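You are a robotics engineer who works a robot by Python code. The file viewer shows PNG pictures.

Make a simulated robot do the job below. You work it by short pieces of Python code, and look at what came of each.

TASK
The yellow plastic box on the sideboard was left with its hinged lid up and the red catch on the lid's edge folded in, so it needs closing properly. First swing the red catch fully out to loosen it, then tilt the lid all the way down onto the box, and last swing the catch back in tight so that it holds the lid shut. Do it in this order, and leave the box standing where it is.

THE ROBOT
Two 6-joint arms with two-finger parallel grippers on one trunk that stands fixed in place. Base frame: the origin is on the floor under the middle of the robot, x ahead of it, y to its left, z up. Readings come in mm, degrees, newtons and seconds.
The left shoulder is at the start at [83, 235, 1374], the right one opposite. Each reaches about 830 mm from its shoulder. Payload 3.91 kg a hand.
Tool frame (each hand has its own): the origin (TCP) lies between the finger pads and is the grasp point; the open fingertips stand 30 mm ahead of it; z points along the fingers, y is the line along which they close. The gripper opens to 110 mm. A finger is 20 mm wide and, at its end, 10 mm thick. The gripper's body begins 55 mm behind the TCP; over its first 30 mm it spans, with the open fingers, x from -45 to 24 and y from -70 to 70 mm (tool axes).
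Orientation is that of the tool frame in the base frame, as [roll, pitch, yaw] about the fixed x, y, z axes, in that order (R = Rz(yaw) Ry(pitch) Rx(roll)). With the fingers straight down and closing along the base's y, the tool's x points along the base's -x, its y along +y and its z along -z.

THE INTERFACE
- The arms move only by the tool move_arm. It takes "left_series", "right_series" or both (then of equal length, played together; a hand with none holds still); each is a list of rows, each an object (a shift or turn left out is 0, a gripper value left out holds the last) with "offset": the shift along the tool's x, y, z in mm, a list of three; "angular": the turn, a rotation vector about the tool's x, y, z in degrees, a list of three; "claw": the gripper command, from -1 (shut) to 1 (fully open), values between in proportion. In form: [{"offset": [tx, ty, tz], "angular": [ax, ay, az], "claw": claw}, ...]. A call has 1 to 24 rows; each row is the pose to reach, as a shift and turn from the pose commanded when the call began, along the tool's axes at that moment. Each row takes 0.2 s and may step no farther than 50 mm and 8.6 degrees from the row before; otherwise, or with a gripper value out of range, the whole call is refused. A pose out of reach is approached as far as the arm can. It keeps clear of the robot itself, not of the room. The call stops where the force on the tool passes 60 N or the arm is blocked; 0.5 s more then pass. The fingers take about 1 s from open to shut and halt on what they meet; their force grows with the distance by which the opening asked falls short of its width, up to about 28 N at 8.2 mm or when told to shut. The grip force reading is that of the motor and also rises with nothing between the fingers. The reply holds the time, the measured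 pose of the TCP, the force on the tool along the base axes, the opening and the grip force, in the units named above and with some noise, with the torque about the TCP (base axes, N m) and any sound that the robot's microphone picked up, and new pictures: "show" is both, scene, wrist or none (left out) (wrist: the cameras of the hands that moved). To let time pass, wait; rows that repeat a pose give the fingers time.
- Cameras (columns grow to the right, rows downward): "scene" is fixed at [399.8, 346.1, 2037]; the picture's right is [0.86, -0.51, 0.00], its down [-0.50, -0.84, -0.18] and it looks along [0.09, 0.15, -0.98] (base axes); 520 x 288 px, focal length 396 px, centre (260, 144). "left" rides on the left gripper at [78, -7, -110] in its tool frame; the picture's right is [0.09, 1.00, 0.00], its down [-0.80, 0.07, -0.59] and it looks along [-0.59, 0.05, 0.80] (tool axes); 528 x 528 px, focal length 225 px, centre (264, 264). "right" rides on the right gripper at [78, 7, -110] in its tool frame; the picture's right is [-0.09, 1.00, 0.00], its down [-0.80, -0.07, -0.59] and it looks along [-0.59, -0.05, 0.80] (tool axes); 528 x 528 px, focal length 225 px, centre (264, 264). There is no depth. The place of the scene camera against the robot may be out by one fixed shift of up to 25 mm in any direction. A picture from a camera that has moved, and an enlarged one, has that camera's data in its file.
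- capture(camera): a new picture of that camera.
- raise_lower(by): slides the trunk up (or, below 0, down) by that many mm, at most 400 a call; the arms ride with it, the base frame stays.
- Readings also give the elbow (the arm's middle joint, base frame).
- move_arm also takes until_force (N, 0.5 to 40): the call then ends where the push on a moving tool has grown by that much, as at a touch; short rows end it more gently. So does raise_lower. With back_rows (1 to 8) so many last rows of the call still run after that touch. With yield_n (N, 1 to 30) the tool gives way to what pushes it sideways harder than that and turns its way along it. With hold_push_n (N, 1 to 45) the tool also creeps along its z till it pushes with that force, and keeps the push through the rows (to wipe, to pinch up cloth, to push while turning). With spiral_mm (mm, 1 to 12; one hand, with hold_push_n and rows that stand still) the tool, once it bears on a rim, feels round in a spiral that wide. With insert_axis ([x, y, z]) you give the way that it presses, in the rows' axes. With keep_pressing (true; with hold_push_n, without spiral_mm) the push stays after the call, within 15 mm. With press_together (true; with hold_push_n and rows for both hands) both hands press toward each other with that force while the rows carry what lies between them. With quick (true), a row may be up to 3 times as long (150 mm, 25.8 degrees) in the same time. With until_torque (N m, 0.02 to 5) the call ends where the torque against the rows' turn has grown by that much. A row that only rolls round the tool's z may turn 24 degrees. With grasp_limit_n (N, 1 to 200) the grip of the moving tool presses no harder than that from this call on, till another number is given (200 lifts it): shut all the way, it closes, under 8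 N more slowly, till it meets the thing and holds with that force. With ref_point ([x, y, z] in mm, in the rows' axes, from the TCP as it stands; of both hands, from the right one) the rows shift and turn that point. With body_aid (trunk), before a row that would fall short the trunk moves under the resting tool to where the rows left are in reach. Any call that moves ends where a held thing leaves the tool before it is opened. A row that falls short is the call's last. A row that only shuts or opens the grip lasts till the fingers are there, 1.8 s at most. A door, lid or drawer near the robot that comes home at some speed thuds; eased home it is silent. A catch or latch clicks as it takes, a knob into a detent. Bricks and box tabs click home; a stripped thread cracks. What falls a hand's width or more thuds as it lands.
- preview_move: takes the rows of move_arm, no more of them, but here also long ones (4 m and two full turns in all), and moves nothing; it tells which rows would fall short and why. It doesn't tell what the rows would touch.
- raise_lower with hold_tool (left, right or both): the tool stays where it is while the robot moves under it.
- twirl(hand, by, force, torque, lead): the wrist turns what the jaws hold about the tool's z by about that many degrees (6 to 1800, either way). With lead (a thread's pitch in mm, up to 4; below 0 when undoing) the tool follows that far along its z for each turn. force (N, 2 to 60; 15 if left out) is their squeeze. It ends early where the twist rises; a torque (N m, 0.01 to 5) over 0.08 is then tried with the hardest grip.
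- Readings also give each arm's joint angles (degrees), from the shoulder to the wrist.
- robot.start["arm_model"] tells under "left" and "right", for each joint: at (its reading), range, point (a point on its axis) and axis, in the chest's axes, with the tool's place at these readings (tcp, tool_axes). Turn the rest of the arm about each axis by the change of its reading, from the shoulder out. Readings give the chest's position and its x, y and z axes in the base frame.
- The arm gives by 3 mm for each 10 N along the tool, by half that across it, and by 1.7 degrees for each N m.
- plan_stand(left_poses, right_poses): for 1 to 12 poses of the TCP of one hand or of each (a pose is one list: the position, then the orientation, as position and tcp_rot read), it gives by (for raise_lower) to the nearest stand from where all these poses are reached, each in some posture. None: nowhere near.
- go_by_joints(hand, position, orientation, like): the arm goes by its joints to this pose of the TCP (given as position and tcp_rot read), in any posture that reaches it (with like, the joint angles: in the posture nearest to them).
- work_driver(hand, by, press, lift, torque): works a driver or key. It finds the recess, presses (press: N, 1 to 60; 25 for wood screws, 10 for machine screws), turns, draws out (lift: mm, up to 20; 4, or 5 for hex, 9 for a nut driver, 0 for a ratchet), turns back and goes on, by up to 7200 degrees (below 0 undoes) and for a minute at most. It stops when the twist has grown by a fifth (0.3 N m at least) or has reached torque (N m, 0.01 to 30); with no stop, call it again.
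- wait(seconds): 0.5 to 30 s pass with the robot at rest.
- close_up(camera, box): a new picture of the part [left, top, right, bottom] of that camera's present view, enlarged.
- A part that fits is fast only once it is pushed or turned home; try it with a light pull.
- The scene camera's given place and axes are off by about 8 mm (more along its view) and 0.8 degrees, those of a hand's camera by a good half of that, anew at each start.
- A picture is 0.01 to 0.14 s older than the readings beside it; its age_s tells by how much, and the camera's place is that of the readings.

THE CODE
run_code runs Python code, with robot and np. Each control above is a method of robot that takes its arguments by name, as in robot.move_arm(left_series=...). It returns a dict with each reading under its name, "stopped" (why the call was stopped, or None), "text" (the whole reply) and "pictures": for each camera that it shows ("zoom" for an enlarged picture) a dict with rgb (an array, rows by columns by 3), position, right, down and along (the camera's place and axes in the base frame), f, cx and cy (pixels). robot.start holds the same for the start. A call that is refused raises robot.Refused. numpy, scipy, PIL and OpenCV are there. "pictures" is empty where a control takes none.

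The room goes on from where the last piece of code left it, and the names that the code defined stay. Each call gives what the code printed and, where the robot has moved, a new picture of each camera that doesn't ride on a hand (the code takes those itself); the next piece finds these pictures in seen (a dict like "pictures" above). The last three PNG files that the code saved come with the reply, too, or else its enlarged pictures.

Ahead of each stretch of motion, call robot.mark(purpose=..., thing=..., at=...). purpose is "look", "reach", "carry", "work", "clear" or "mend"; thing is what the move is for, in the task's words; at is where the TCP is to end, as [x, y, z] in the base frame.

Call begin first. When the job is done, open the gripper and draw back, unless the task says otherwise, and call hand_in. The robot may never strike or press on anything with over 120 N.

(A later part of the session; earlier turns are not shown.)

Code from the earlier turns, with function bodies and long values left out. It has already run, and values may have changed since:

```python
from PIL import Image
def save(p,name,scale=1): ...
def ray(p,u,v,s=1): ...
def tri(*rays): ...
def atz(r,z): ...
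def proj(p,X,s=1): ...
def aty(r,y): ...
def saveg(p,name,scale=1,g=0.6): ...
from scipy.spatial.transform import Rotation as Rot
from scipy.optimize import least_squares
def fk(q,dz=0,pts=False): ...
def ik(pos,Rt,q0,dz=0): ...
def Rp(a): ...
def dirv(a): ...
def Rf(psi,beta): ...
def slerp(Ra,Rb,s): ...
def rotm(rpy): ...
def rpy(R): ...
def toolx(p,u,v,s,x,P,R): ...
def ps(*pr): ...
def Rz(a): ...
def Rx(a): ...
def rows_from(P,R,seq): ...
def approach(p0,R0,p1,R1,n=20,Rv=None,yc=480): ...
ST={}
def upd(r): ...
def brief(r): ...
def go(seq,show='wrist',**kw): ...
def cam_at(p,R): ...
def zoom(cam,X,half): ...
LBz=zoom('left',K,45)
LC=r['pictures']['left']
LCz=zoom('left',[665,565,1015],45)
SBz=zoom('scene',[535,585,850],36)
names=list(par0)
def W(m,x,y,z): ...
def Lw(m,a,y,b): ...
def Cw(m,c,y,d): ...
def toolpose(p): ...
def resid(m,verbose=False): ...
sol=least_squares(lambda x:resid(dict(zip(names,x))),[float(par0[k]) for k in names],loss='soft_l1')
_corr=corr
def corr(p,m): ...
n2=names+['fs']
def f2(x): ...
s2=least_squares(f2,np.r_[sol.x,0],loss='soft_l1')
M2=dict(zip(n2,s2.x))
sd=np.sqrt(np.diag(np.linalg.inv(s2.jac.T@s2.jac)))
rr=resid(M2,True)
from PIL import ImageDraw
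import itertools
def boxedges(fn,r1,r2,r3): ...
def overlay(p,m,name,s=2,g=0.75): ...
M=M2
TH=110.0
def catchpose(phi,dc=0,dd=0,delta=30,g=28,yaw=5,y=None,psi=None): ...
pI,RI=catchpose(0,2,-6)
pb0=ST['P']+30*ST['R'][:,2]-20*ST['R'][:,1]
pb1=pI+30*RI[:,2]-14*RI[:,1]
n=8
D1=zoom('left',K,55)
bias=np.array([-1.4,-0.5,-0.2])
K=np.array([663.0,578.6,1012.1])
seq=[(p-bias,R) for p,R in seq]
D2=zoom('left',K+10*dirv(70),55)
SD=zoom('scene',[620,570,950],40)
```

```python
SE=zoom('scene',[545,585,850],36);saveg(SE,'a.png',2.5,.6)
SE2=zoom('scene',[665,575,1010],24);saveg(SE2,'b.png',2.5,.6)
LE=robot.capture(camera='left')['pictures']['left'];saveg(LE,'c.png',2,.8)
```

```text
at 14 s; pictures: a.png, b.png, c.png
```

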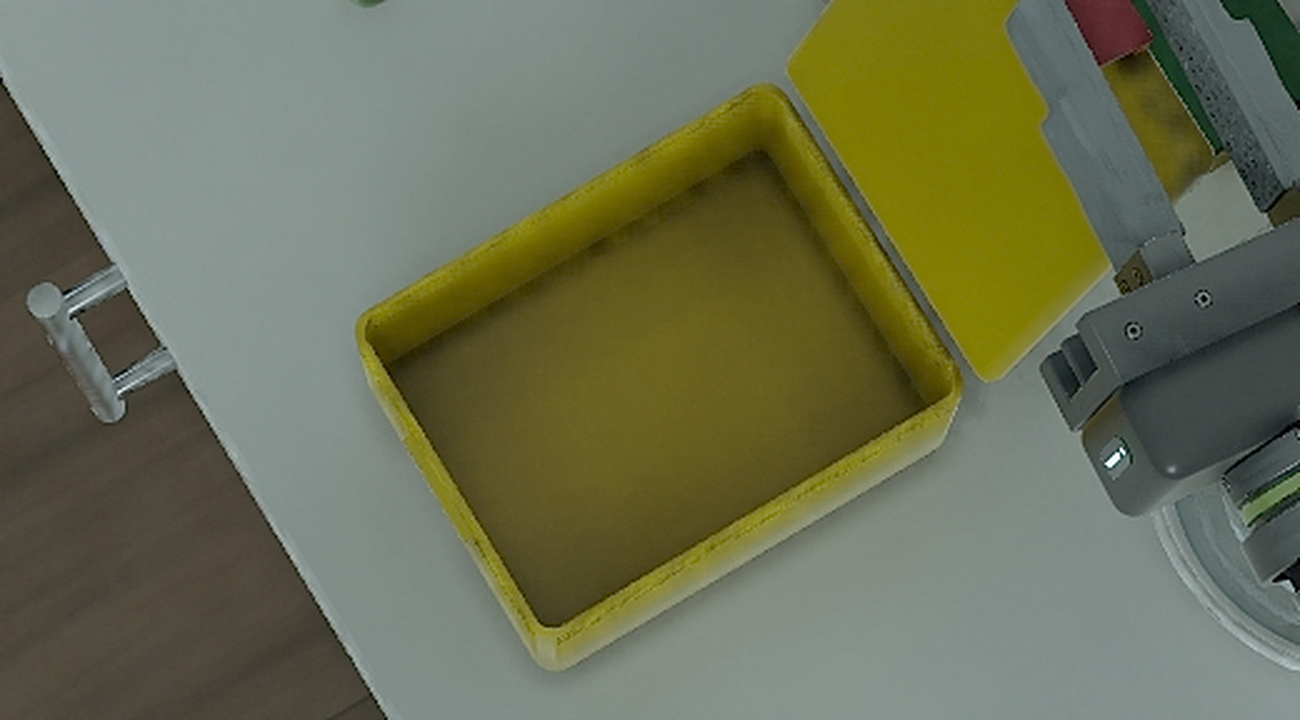

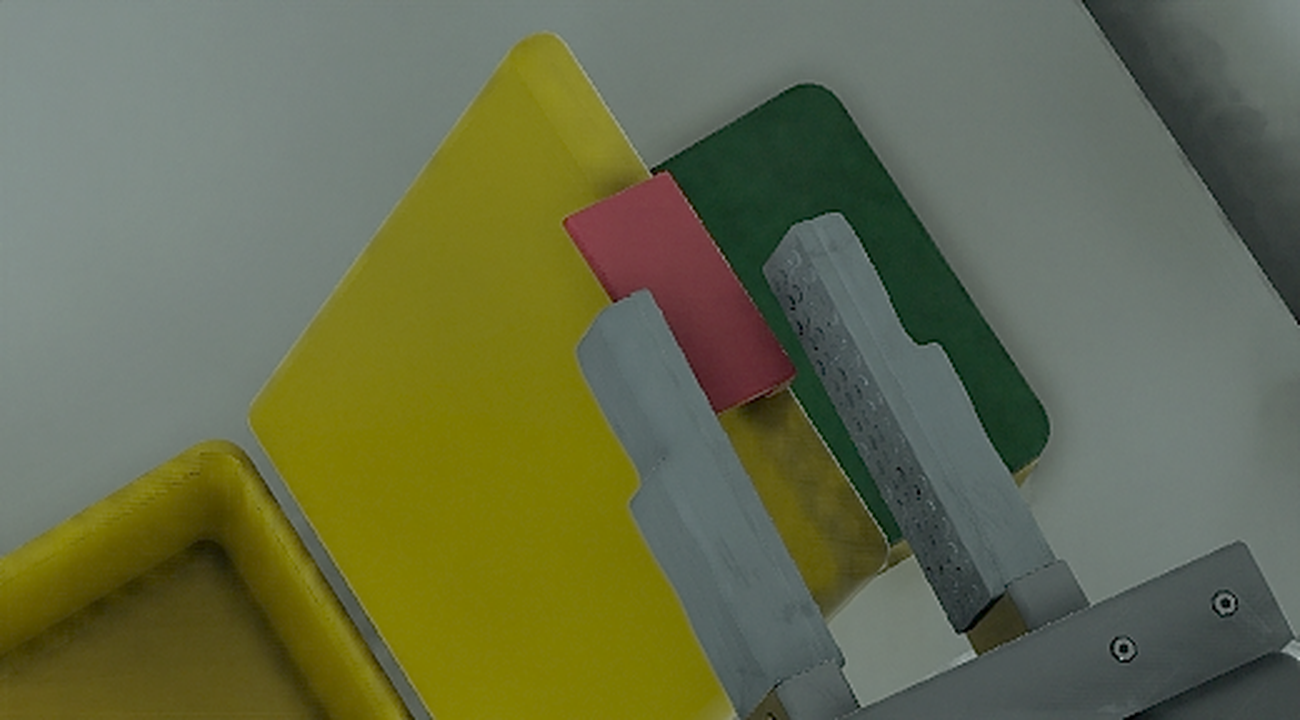

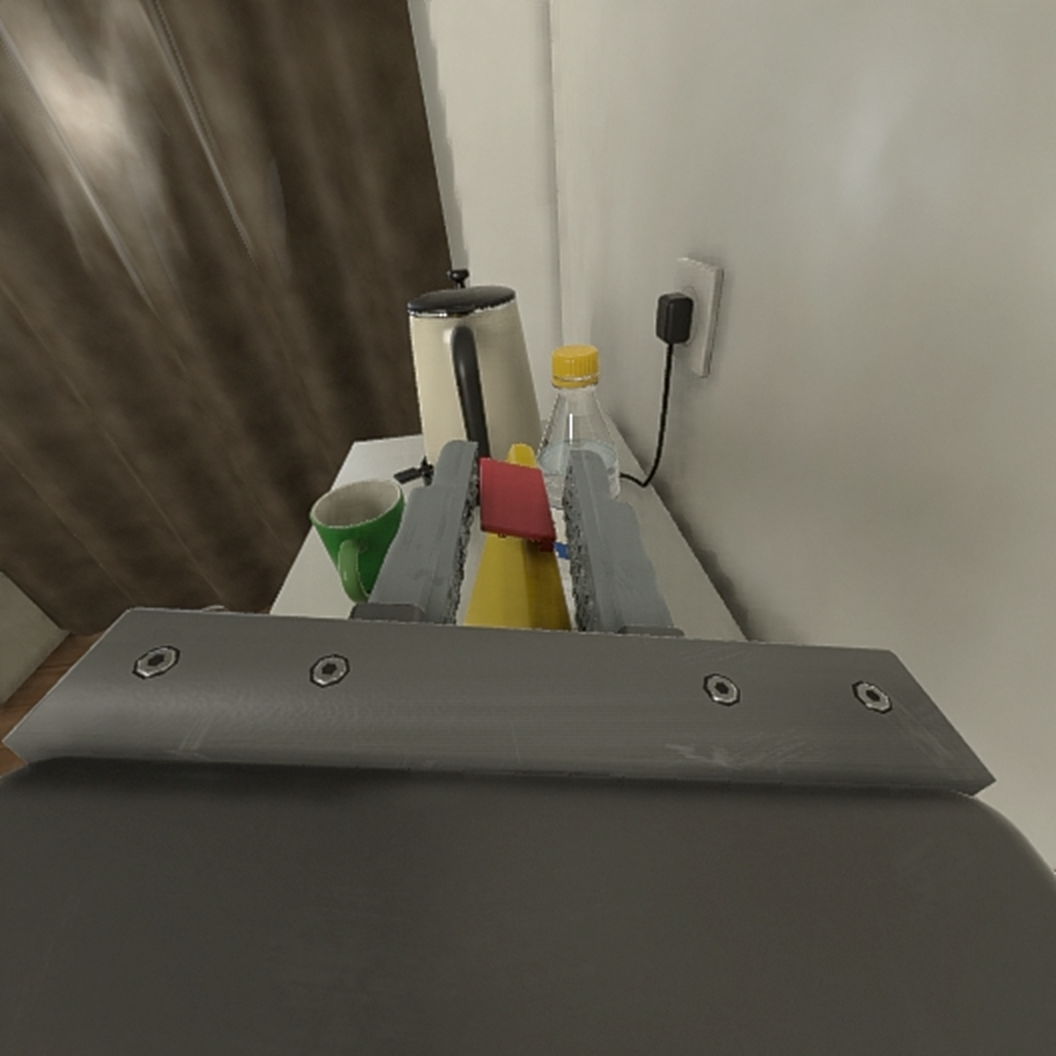

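```python
def cr(p,u,v,s=2): return ray(corr(p,M),u,v,s)
yR=M['by']+0.2-21.7;yL=yR+43.4
print('D1 pin',aty(cr(D1,527,738),yR),'tipR outer',aty(cr(D1,449,478),yR),'tipL',aty(cr(D1,418,137),yL),'baseR',aty(cr(D1,601,733),yR))
print('D2 pin',aty(cr(D2,752,803),yR),'tipR outer',aty(cr(D2,437,697),yR),'tipL',aty(cr(D2,436,371),yL),'baseR',aty(cr(D2,804,753),yR),'baseL',aty(cr(D2,727,428),yL))
for p,uvs in ((SBz,[(385,297),(740,85),(795,104),(945,345),(580,616),(930,402),(375,345),(535,610)]),(SE,[(385,300),(740,89),(795,108),(945,350),(580,620),(930,407),(375,348),(535,614)])):
    print([atz(cr(p,*uv,2.5),M['zr'])[:2] for uv in uvs])
print('tipL',tri(cr(D2,436,371),cr(SE2,561,219,2.5)),'baseL',tri(cr(D2,727,428),cr(SE2,666,169,2.5)),'baseR',tri(cr(D2,804,753),cr(SE2,797,376,2.5)))
P,R=ST['P'],ST['R']
for sy in (-1,1): print([P+R@np.array([sx*10,sy*13.85,30]) for sx in (-1,1)])
```

```text
D1 pin [ 663.   556.9 1011.5] tipR outer [ 645.   556.9 1022.8] tipL [ 644.6  600.3 1022.4] baseR [ 666.2  556.9 1015. ]
D2 pin [ 673.5  556.9 1012.7] tipR outer [ 654.8  556.9 1024. ] tipL [ 655.   600.3 1024.1] baseR [ 677.1  556.9 1016.2] baseL [ 677.1  600.3 1016.1]
[array([468.3, 635.4]), array([592.4, 636.5]), array([603.5, 622.9]), array([603. , 536.9]), array([468.6, 523.2]), array([590.1, 524.5]), array([458.4, 624.4]), array([458.2, 531.6])]
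[array([478.5, 635.3]), array([602.7, 636.1]), array([613.8, 622.5]), array([613. , 536.1]), array([478.6, 522.7]), array([600.1, 523.8]), array([468.6, 624.2]), array([468.2, 531.1])]
tipL (array([ 654.6,  599.5, 1024.4]), [0.5, 0.5]) baseL (array([ 677. ,  599.5, 1016.5]), [0.1, 0.1]) baseR (array([ 676.6,  555.5, 1017.2]), [0.4, 0.4])
[array([ 653.4,  580.4, 1022. ]), array([ 656.9,  580.1, 1041.7])]
[array([ 680.6,  578. , 1017.1]), array([ 684.1,  577.7, 1036.8])]
at 14 s; pictures: none, as the robot has not moved
```

```python
K=np.array([673.3,578.4,1012.0]);H0=np.array([606,578.6,868.])
def pinchpose(Kp,a,c=16,d=1.1,y=578,yaw=0):
    R=Rz(-yaw)@Rf(a,0);t=Kp+c*dirv(a)+d*dirv(a+90);t[1]=y
    return t-30*R[:,2],R
for yy in (584,578,574):
    seq=[pinchpose(K,20+f,y=yy) for f in (0,30,60,80,90,100,110,120)]
    seq+=[pinchpose(H0+155*dirv(t+1.3),t,y=yy) for t in (100,85,70,55,40,30,20,10,0)]
    print(yy,robot.preview_move(left_series=rows_from(ST['cP'],ST['cR'],[(p+[2,0,0],R) for p,R in seq]))['text'])
q=np.array(ST['r']['left_joint angles'])
for p,R in seq:
    q,e=ik(p-[5,0,0],R,q,-178);print('  ',p,q,round(e,1),'elbow',fk(q,-178,True)[2][3],'wrist',fk(q,-178,True)[2][5])
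```

```text
584 every row is in reach
578 every row is in reach
574 every row is in reach
   [ 658.6  544.  1018.5] [ 48.3  21.6   0.   47.4 -70.4 -86.7 -26.9] 0.0 elbow [ 364.4  330.5 1002.4] wrist [ 653.7  354.  1018.5]
   [ 663.9  544.  1025. ] [ 49.6  21.7   0.   45.9 -70.4 -86.5 -56.9] 0.0 elbow [ 369.7  329.3 1009.3] wrist [ 659.   354.  1024.9]
   [ 671.6  544.  1027.9] [ 51.7  21.6   0.   42.4 -70.8 -85.9 -85.5] 0.0 elbow [ 377.4  326.3 1019.3] wrist [ 666.7  354.  1027.9]
   [ 677.2  544.  1027.6] [  53.3   21.5    0.    39.1  -71.1  -85.3 -103.9] 0.0 elbow [ 383.1  323.5 1027. ] wrist [ 672.3  354.  1027.5]
   [ 679.8  544.  1026.7] [  54.1   21.4    0.    37.3  -71.3  -85.  -112.9] 0.0 elbow [ 386.   322.  1030.9] wrist [ 674.9  354.  1026.6]
   [ 682.3  544.  1025.3] [  54.8   21.3    0.    35.4  -71.6  -84.6 -121.9] 0.0 elbow [ 388.7  320.4 1034.9] wrist [ 677.4  354.  1025.2]
   [ 684.4  544.  1023.5] [  55.6   21.2    0.    33.5  -71.8  -84.3 -130.8] 0.0 elbow [ 391.3  318.8 1038.7] wrist [ 679.5  354.  1023.5]
   [ 686.3  544.  1021.4] [  56.3   21.1    0.    31.7  -72.   -84.  -139.7] 0.0 elbow [ 393.7  317.3 1042.2] wrist [ 681.4  354.  1021.3]
   [ 640.2  544.  1035.6] [  44.7   22.6    0.    57.6  -69.   -88.8 -113.2] 0.0 elbow [348.9 340.6 987.5] wrist [ 635.4  354.  1035.5]
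   [ 595.7  544.  1038.7] [  36.8   23.9    0.    73.   -67.3  -92.1 -105. ] 0.0 elbow [311.9 356.9 956.8] wrist [ 590.8  354.  1038.7]
   [ 551.9  544.  1030.2] [ 29.4  25.    0.   84.3 -66.3 -94.7 -93.3] 0.0 elbow [273.6 369.5 932.5] wrist [ 547.   354.  1030.2]
   [ 511.7  544.  1010.7] [ 22.3  25.4   0.   92.  -65.8 -96.2 -78.5] 0.0 elbow [234.2 377.  912.4] wrist [ 506.9  354.  1010.7]
   [478.  544.  981.4] [ 15.7  24.8   0.   96.  -66.2 -96.3 -60.8] 0.0 elbow [196.3 377.7 895.9] wrist [473.1 354.  981.4]
   [460.3 544.  957.5] [ 12.   23.9   0.   96.6 -66.9 -95.6 -47.7] 0.0 elbow [174.  374.2 886.9] wrist [455.4 354.  957.5]
   [446.9 544.  930.8] [  9.1  22.6   0.   95.4 -67.9 -94.3 -33.8] 0.0 elbow [156.2 368.1 879.6] wrist [442.  354.  930.8]
   [438.4 544.  902.2] [  7.1  21.1   0.   92.5 -69.1 -92.7 -19.3] 0.0 elbow [144.2 360.3 873.9] wrist [433.5 354.  902.2]
   [435.  544.  872.6] [  6.4  19.6   0.   88.  -70.5 -90.9  -4.3] 0.0 elbow [139.4 351.8 869.8] wrist [430.1 354.  872.6]
at 14 s; pictures: scene
```

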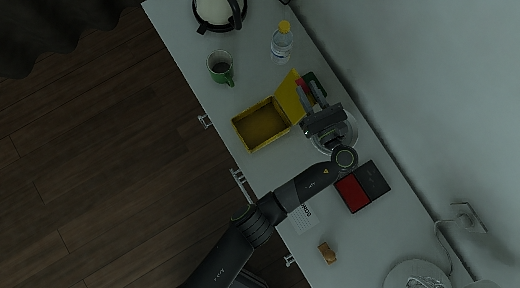

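```python
b0=np.array([-2.8,0.8,0.8]);b1=np.array([-1.6,-0.5,0.2])
pG,RG=pinchpose(K,20,c=16.5,y=581)
t0=ST['cP']+b0+30*ST['cR'][:,2];t1=pG+30*RG[:,2]
ss=[0.01,0.04,0.11,0.21,0.31,0.41,0.51,0.61,0.71,0.81,0.9,0.96,1]
gs=[40,40,40,40,40,40,38,34,30,26,22,20,20]
seq=[]
for s,gg in zip(ss,gs):
    R=slerp(ST['cR'],RG,s);t=t0+(t1-t0)*s
    seq.append((t-30*R[:,2]-(b0+(b1-b0)*s),R,gg))
    e=t-10*R[:,0]-gg/2*R[:,1]-K;ea=e+gg*R[:,1];print(s,'B inner c,d',round(e@dirv(20),1),round(e@dirv(110),1),'A inner',round(ea@dirv(20),1),round(ea@dirv(110),1))
robot.mark(purpose='mend',thing='red catch',at=[float(x) for x in pG])
r=go(seq)
MS=dict(M,xf=M['xf']+10.2,xb=M['xb']+10.2,kx=M['kx']+10.1,by=M['by']-0.5,yaw=0)
D3=zoom('left',K+10*dirv(20),55);overlay(D3,MS,'a.png')
SD=zoom('scene',[640,570,970],32);overlay(SD,MS,'b.png',2.5,.6)
```

```text
0.01 B inner c,d 27.3 0.4 A inner -11.8 7.9
0.04 B inner c,d 26.9 -0.7 A inner -11.9 8.4
0.11 B inner c,d 26.0 -3.2 A inner -11.8 9.6
0.21 B inner c,d 24.3 -6.5 A inner -11.3 11.5
0.31 B inner c,d 22.4 -9.5 A inner -10.4 13.3
0.41 B inner c,d 20.3 -12.1 A inner -9.0 15.0
0.51 B inner c,d 17.3 -13.6 A inner -6.6 15.9
0.61 B inner c,d 14.0 -13.5 A inner -3.6 15.5
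0.71 B inner c,d 11.2 -12.8 A inner -0.6 14.7
0.81 B inner c,d 8.9 -11.6 A inner 2.1 13.5
0.9 B inner c,d 7.4 -9.9 A inner 4.4 11.9
0.96 B inner c,d 6.8 -8.9 A inner 5.7 11.0
1 B inner c,d 6.5 -8.9 A inner 6.5 11.1
t: 16.9
left_position: [657.8, 551.0, 1019.2]
left_tcp_rot: [90.2, -20.2, 179.6]
left_wrist_force: [-0.4, 0.9, -0.1]
left_moment: [-0.01, 0.02, 0.0]
left_grip_width: 21.9
left_grasp_force: 0.0
left_joint angles: [47.8, 22.6, 0.0, 48.5, -69.4, -86.1, -27.7]
left_elbow: [362.3, 336.5, 1001.2]
left joints allow a turn about the tool's z of: [140.0, -190.0]
trunk travel left (down, up): [-689.0, 251.0]
chest position: [5.2, -1.2, 1195.8]
err [-2.  -0.5  0.7] [-0.2  0.2 -0.3]
at 17 s; pictures: scene, a.png, b.png
```

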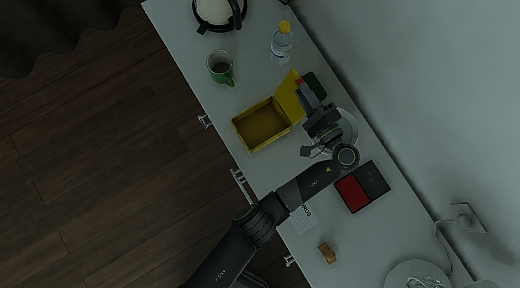

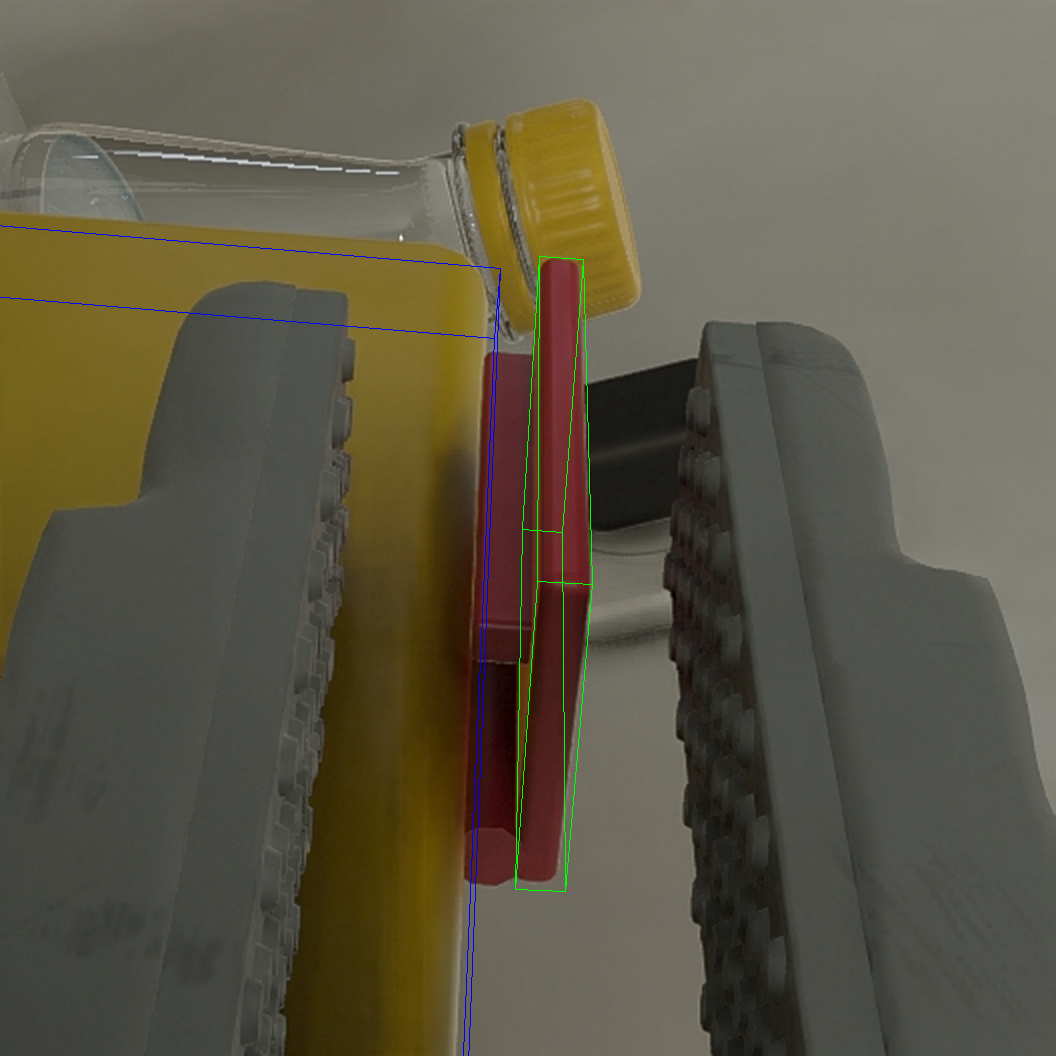

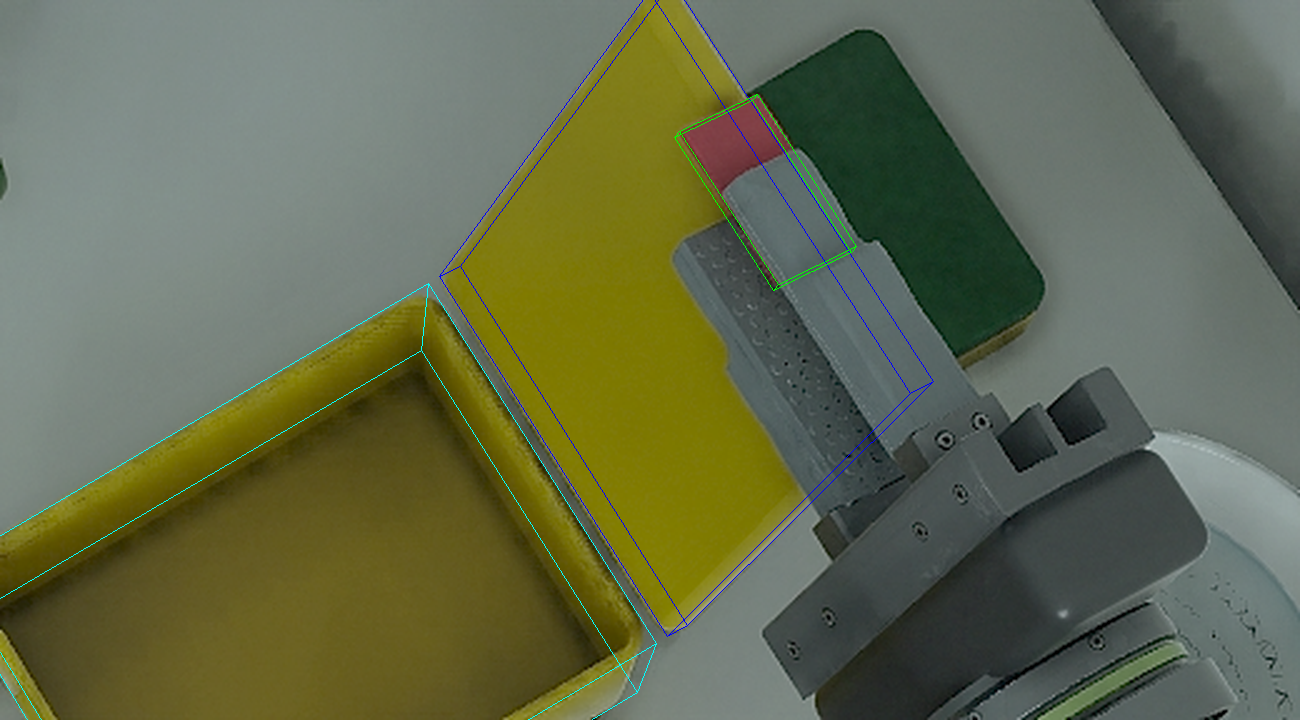

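```python
def intool(p,u,v,zt,s=2):
    P,R=toolpose(p);o,d=cr(p,u,v,s);o=R.T@(o-P);d=R.T@d;return o+d*(zt-o[2])/d[2]
zt=556.3-551
pin=intool(D3,490,856,zt);tip=intool(D3,592,585,zt);hook=intool(D3,476,625,zt+3.9);base=intool(D3,556,878,zt)
print(pin,tip,hook,base,intool(D3,580,259,zt+43.4))
dy=float(np.clip((tip[1]+hook[1])/2,-1.2,1.2));print('dy',dy)
robot.mark(purpose='work',thing='red catch',at=[float(x) for x in pinchpose(K,110,c=16.5,y=581)[0]])
p=ST['cP']+dy*ST['cR'][:,1]
r=go([(p,ST['cR'],0),(p,ST['cR'],0),(p,ST['cR'],0),(p,ST['cR'],0),(p,ST['cR'],0)],grasp_limit_n=20)
D4=zoom('left',K+10*dirv(20),55);overlay(D4,MS,'a.png')
```

```text
[-15.7   0.2   5.3] [5.2 4.6 5.3] [-0.8 -1.8  9.2] [-17.2   4.5   5.3] [ 5.5  4.4 48.7]
dy 1.2
t: 17.9
left_position: [658.4, 551.1, 1020.1]
left_tcp_rot: [90.2, -20.2, 179.6]
left_wrist_force: [-0.9, 0.9, 0.8]
left_mean force: [0.08, -0.22, -0.24]
left_moment: [0.02, -0.02, -0.02]
left_grip_width: 5.8
left_grasp_force: 19.1
left_joint angles: [47.8, 22.6, 0.0, 48.8, -69.3, -86.1, -28.0]
left_elbow: [362.3, 336.5, 1001.2]
left joints allow a turn about the tool's z of: [140.0, -190.0]
trunk travel left (down, up): [-689.0, 251.0]
chest position: [5.3, -1.1, 1195.8]
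err [-1.8 -0.4  0.5] [-0.2  0.2 -0.3]
at 18 s; pictures: scene, a.png
```

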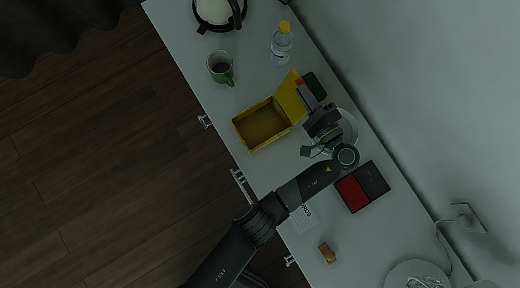

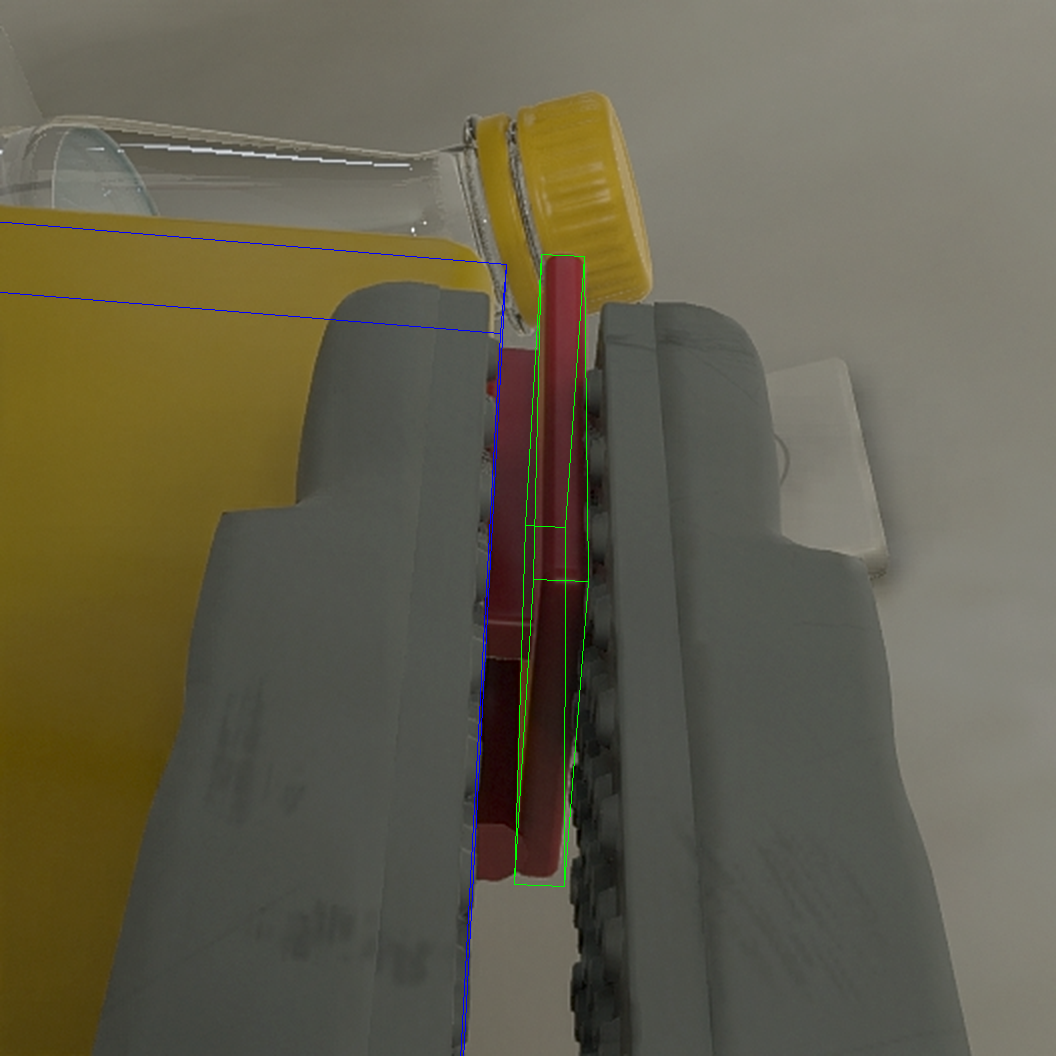

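```python
pinT=np.array([-15.7,-1.0,0])
def roll_seq(angs):
    c=ST['cP']+ST['cR']@pinT;out=[]
    for a in angs:
        R=Rot.from_euler('y',a,degrees=True).as_matrix()@ST['cR'];out.append((c-R@pinT,R))
    return out
def look(phi,th=None,m=None):
    m=dict(m or MS,phi=phi)
    D=zoom('left',ST['P']+25*ST['R'][:,2]-5*ST['R'][:,0],60);overlay(D,m,'a.png')
    S=zoom('scene',[590,575,920],44);overlay(S,m,'b.png',2.5,.6)
    print('pin',ST['P']+ST['R']@pinT)
    return D,S
r=go(roll_seq([1,2.5,4,5]))
D5,S5=look(4)
```

```text
t: 19.2
left_position: [658.7, 551.2, 1022.2]
left_tcp_rot: [90.1, -24.8, 179.6]
left_wrist_force: [-0.1, -0.7, 0.4]
left_moment: [-0.01, -0.07, -0.04]
left_grip_width: 5.8
left_grasp_force: 17.0
left_joint angles: [48.0, 22.6, 0.0, 48.5, -69.5, -86.0, -32.5]
left_elbow: [364.4, 335.3, 1002.8]
left joints allow a turn about the tool's z of: [140.0, -200.0]
trunk travel left (down, up): [-689.0, 251.0]
chest position: [5.2, -1.2, 1195.8]
err [-2.1 -0.3  1.4] [-0.1 -0.2 -0.4]
pin [ 672.5  551.1 1014.7]
at 19 s; pictures: scene, a.png, b.png
```

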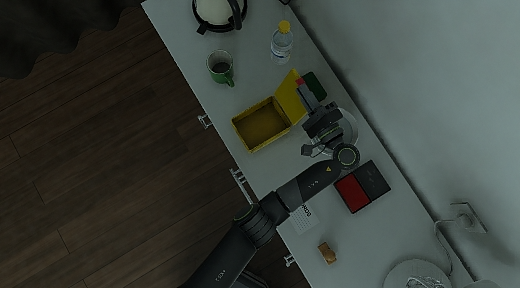

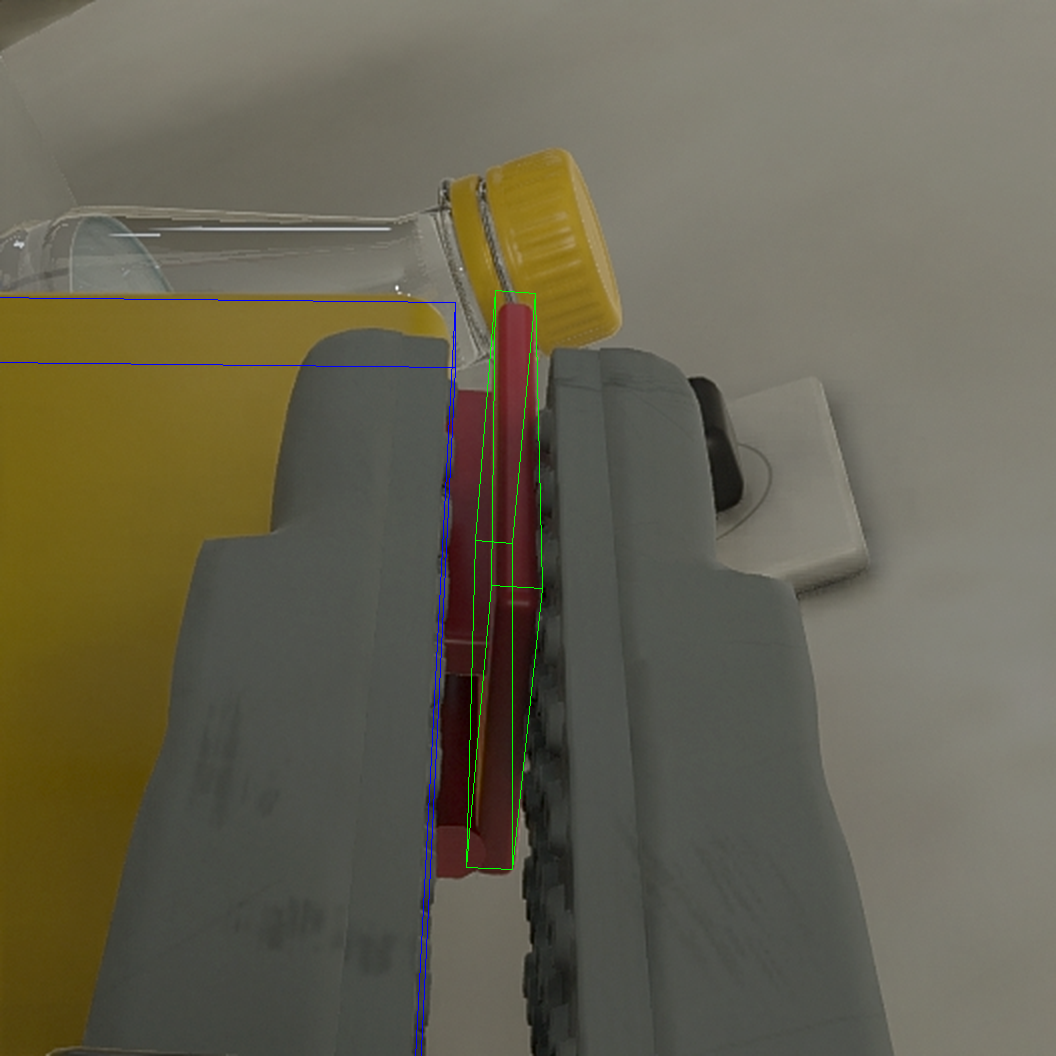

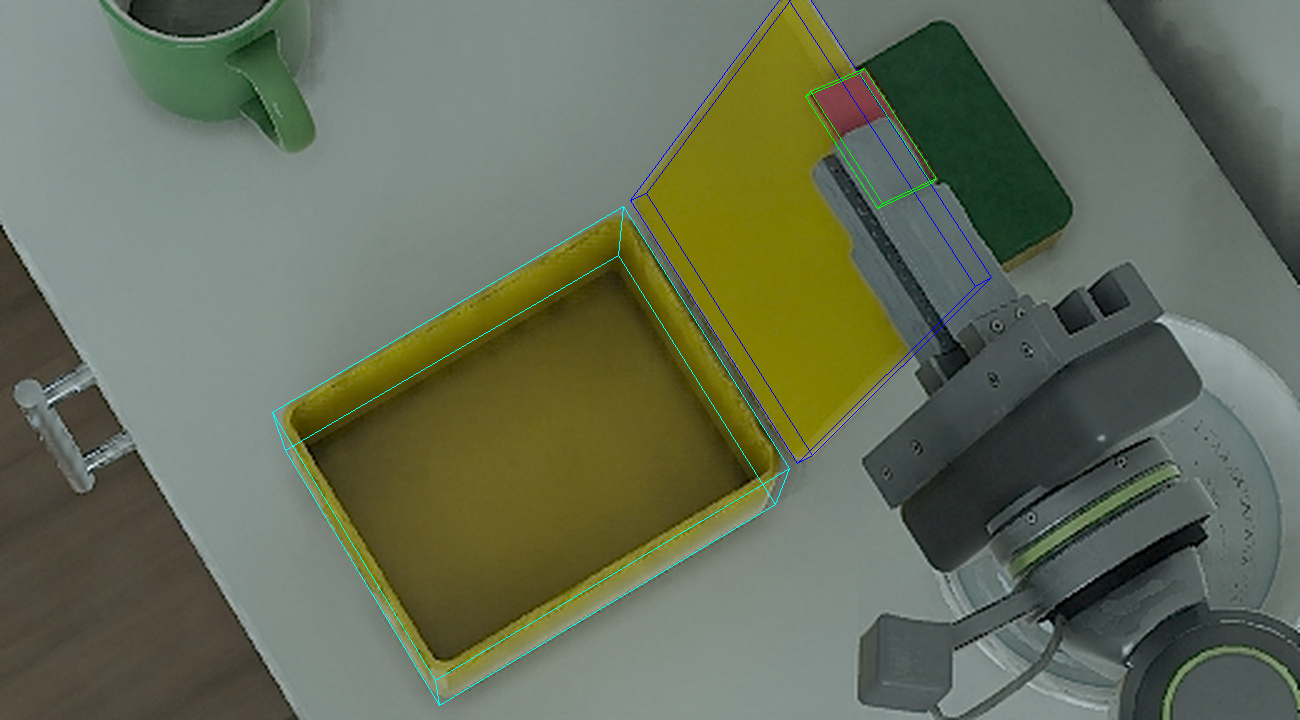

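```python
import cv2
def boxpose():
    S=robot.close_up(camera='scene',box=[205,92,305,160])['pictures']['zoom']
    a=S['rgb'].astype(float);yel=((a[...,0]+a[...,1])/2-a[...,2])/(a.sum(-1)/3+8)
    mask=(cv2.GaussianBlur(yel,(3,3),0)>0.55).astype(np.uint8)
    cs,_=cv2.findContours(mask,cv2.RETR_EXTERNAL,cv2.CHAIN_APPROX_NONE)
    c=corr(S,M);u0,v0=proj(c,[530,590,860])
    cs=[k for k in cs if cv2.pointPolygonTest(k,(float(u0),float(v0)),False)>=0]
    pts=np.array([atz(ray(c,u+.5,v+.5),M['zr']) for u,v in cs[0][:,0]])
    fr=pts[(pts[:,1]>603)&(pts[:,1]<624)&(pts[:,0]<520)]
    l1=pts[(pts[:,0]>480)&(pts[:,0]<510)&(pts[:,1]>600)];l2=pts[(pts[:,0]>550)&(pts[:,0]<580)&(pts[:,1]>600)]
    return np.array([fr[:,0].mean(),l1[:,1].mean(),l2[:,1].mean()])
B0=boxpose();print(B0,boxpose())
def short(r): print({k[5:]:r[k] for k in ('left_position','left_wrist_force','left_moment','left_grip_width')},r['stopped'],[l for l in r['text'].split('\n') if 'sound' in l.lower() or 'click' in l.lower() or 'mean' in l])
brief_full=brief;brief=short
PHI=5
for angs,dzz in (([2,5,8,10],-0.8),([3,8,14,20,26,31,35],0)):
    seq=[(p+np.array([0,0,dzz*min(1,(i+1)/2)]),R) for i,(p,R) in enumerate(roll_seq(angs))]
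    r=go(seq,show='none');PHI+=angs[-1];B=boxpose();print(PHI,B-B0)
    if abs(B-B0).max()>2.5 or r['stopped']: break
D6,S6=look(PHI-1)
```

```text
[463.2 634.6 634.5] [463.2 634.6 634.5]
{'position': [660.4, 550.9, 1023.7], 'wrist_force': [0.5, 0.0, 2.3], 'moment': [0.02, -0.03, -0.01], 'grip_width': 5.8} None []
err [-1.9 -0.6  1.4] [ 0.   0.  -0.3]
15 [-0.7 -0.4 -0.4]
{'position': [668.9, 550.4, 1030.2], 'wrist_force': [1.3, -0.7, 3.6], 'moment': [-0.06, -0.04, 0.01], 'grip_width': 5.8} None []
err [-1.3 -1.1  2.6] [ 0.  -0.2 -0.1]
50 [-1.2 -0.2 -0.2]
pin [ 673.4  550.4 1015.1]
at 22 s; pictures: scene, a.png, b.png
```

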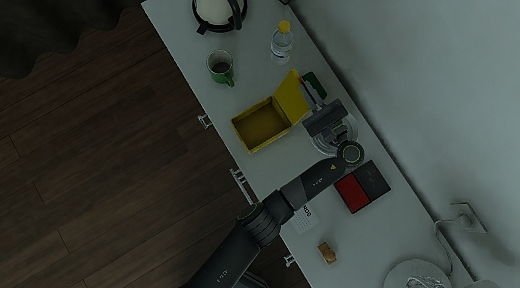

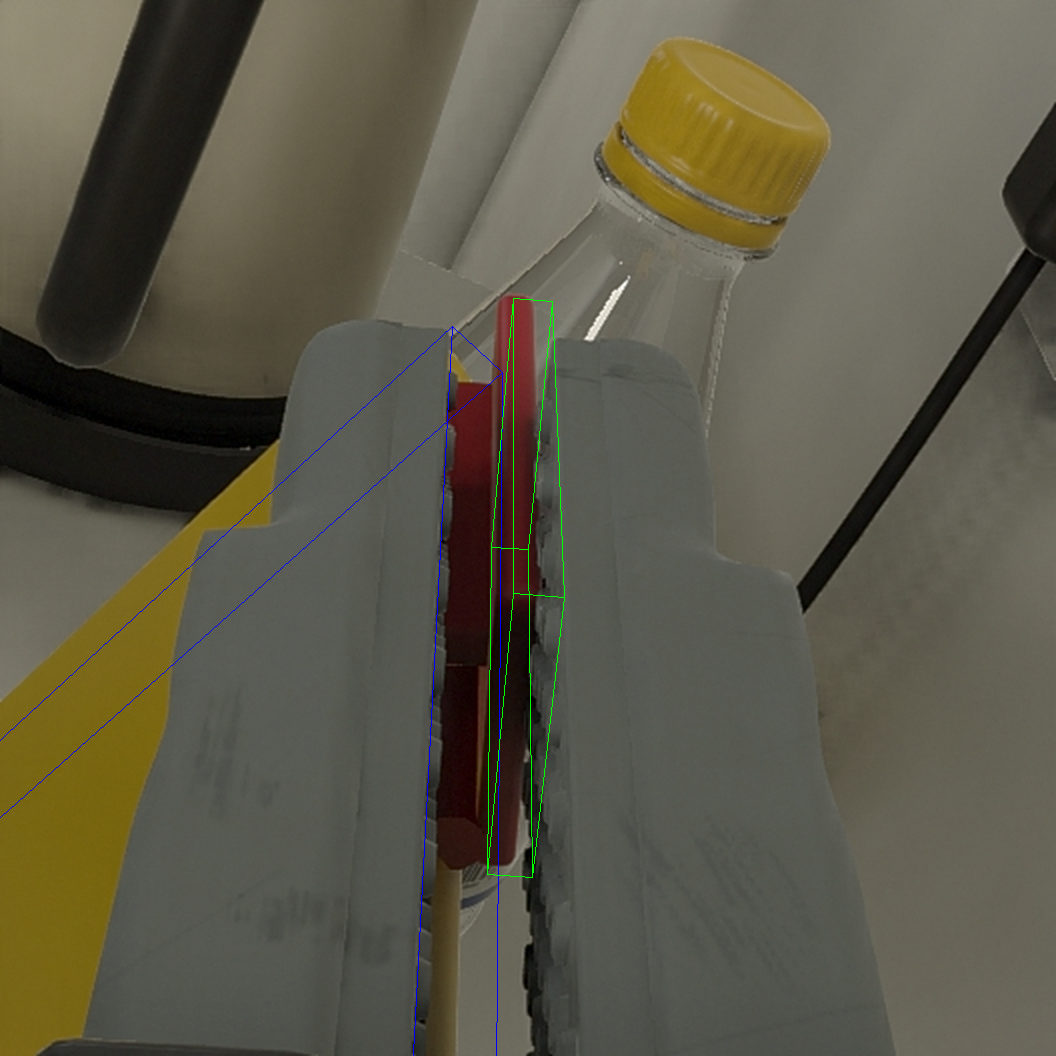

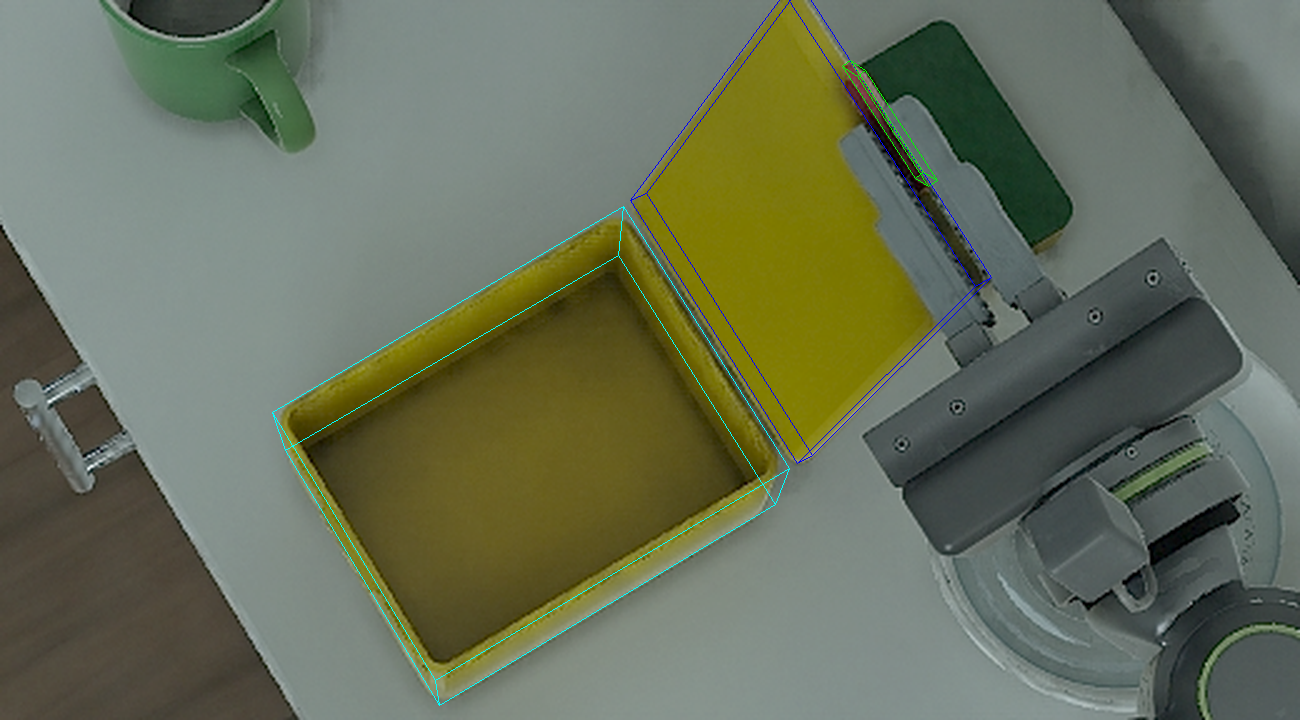

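```python
def psi_now(): 
    x=ST['R'][:,0];return np.degrees(np.arctan2(x[2],-x[0]))
B1=boxpose()
for k,(angs,dzz) in enumerate([([2,4,6,8,10,12],0.8)]+[([1.5,3,4.5,6],0)]*8):
    seq=[(p+np.array([0,0,dzz*min(1,(i+1)/2)]),R) for i,(p,R) in enumerate(roll_seq(angs))]
    cPprev,cRprev=ST['cP'].copy(),ST['cR'].copy()
    r=go(seq,show='none',until_torque=0.07);PHI=psi_now()-20;B=boxpose();print(round(PHI,1),B-B0)
    if abs(B-B1).max()>2 or r['stopped'] or abs(r['left_moment'][1])>0.14 or np.linalg.norm(r['left_wrist_force'])>7: break
D7,S7=look(PHI-1)
```

```text
{'position': [671.1, 550.3, 1030.0], 'wrist_force': [1.3, -0.8, 4.1], 'moment': [-0.16, -0.02, -0.02], 'grip_width': 5.8} None []
err [-2.3 -1.2  1. ] [ 0.1 -0.2 -0.2]
61.8 [-1.8  0.2  0.1]
{'position': [673.2, 551.2, 1030.4], 'wrist_force': [0.0, -0.3, 2.1], 'moment': [0.08, -0.01, -0.04], 'grip_width': 5.8} None []
err [-1.8 -0.3  1.4] [ 0.1  0.  -0.4]
68.0 [-1.9  0.2  0. ]
{'position': [674.9, 550.3, 1029.7], 'wrist_force': [0.5, 0.1, 2.9], 'moment': [0.04, 0.01, -0.05], 'grip_width': 5.8} None []
err [-1.8 -1.2  0.8] [ 0.1 -0.  -0.3]
74.0 [-2.   0.2  0.1]
{'position': [676.6, 550.4, 1028.3], 'wrist_force': [-0.8, 0.6, 0.7], 'moment': [-0.01, 0.03, 0.0], 'grip_width': 5.8} stopped in row 4 (left hand): the torque grew by the amount asked; the commanded pose is now the measured one []
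err [0. 0. 0.] [0. 0. 0.]
76.8 [-4.9  1.2  0.7]
pin [ 673.7  550.5 1012.8]
at 27 s; pictures: scene, a.png, b.png
```

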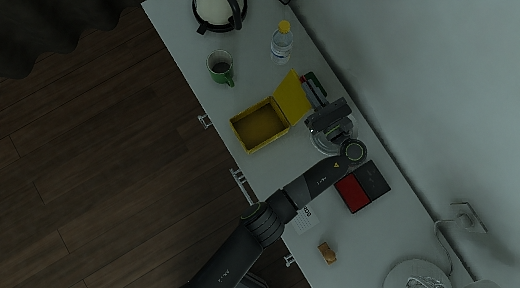

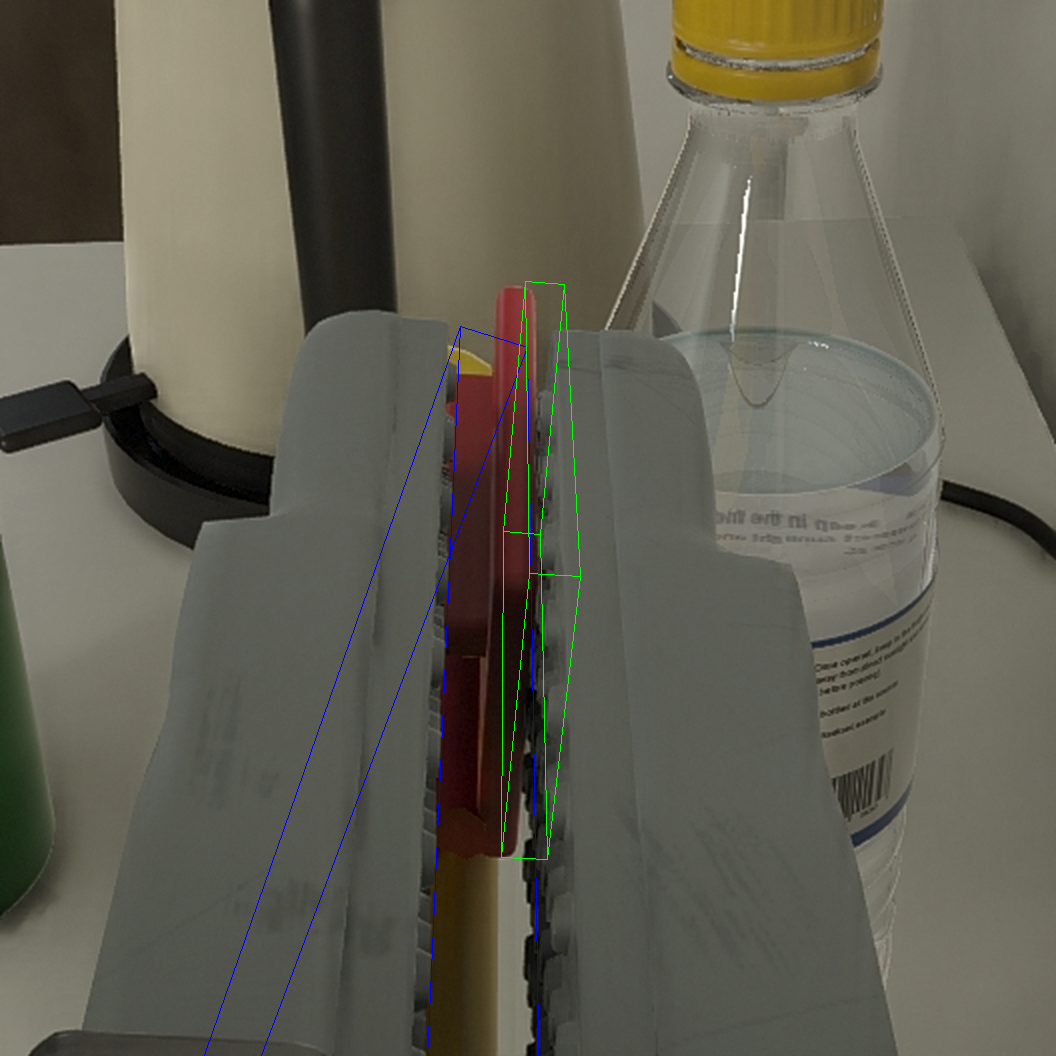

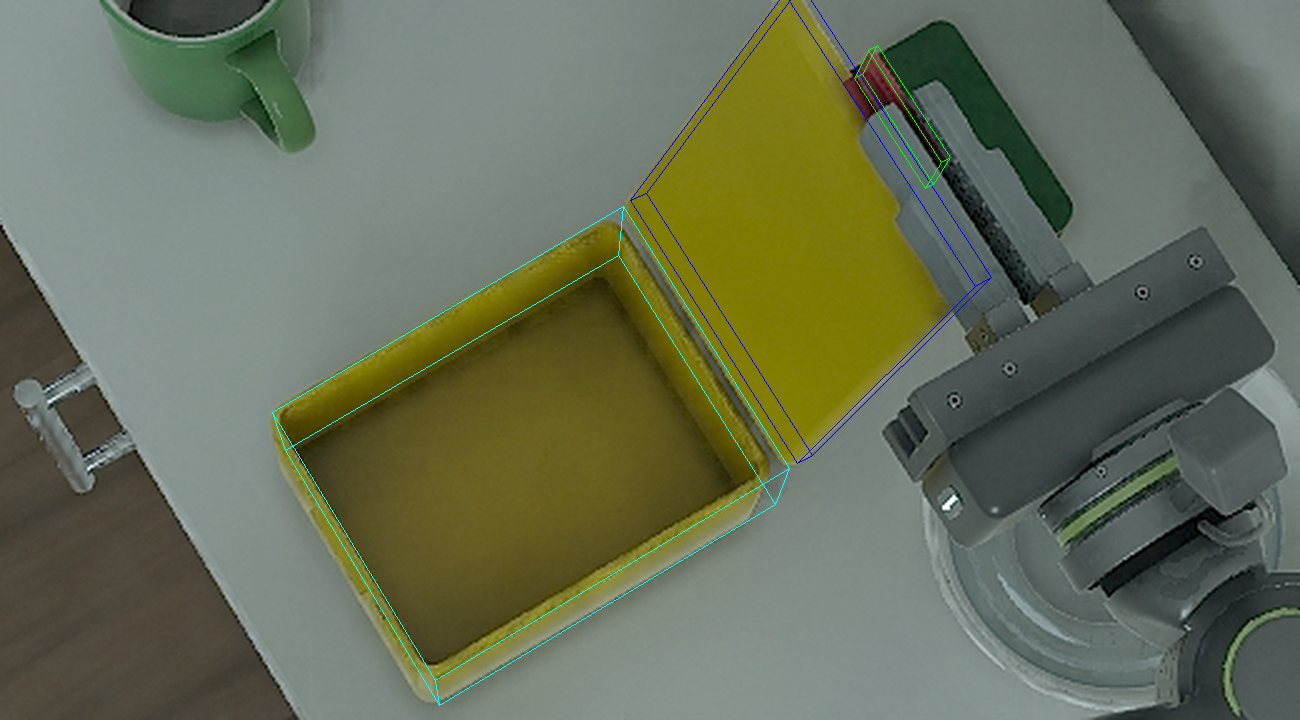

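```python
for n_,D in dict(LC=LC,D1=D1,D2=D2,D3=D3,D4=D4,D5=D5,D6=D6,D7=D7).items():
    P,R=toolpose(D);print(n_,P,rpy(R),'pin',P+R@pinT)
rs=[robot.capture(camera='left') for _ in range(6)]
print(rs[0].keys())
for r in rs:
    P,R=toolpose(r['pictures']['left']);print(P,r.get('left_position'),r.get('left_wrist_force'),r.get('left_moment'))
LF=rs[0]['pictures']['left'];saveg(LF,'c.png',2,.8)
SF=zoom('scene',[545,585,850],36);saveg(SF,'a.png',2.5,.6)
```

```text
LC [ 640.   472.7 1026.3] [ 90. -15. 167.] pin [ 654.5  469.4 1021.3]
D1 [ 649.7  547.9 1018.8] [ 90.2 -50.  174.7] pin [ 658.9  547.  1006.1]
D2 [ 665.7  548.  1027.5] [-90.1 -80.1  -5.2] pin [ 662.   548.3 1012.2]
D3 [ 657.9  550.8 1016.6] [ 90.  -20.2 179.6] pin [ 672.3  550.7 1010.2]
D4 [ 657.5  550.3 1018.1] [ 90.1 -20.3 179.6] pin [ 671.8  550.2 1011.7]
D5 [ 659.2  550.  1019.2] [ 89.9 -24.7 179.6] pin [ 673.   549.9 1011.7]
D6 [ 666.9  550.3 1027.5] [ 89.9 -69.8 179.8] pin [ 671.4  550.3 1012.4]
D7 [ 673.7  550.4 1027.8] [-89.2 -83.2  -1.1] pin [ 670.9  550.5 1012.3]
dict_keys(['stopped', 'text', 'taken', 'pictures'])
[ 673.7  550.4 1027.8] None None None
[ 673.7  550.4 1027.8] None None None
[ 673.7  550.4 1027.8] None None None
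[ 673.7  550.4 1027.8] None None None
[ 673.7  550.4 1027.8] None None None
[ 673.7  550.4 1027.8] None None None
at 27 s; pictures: c.png, a.png
```

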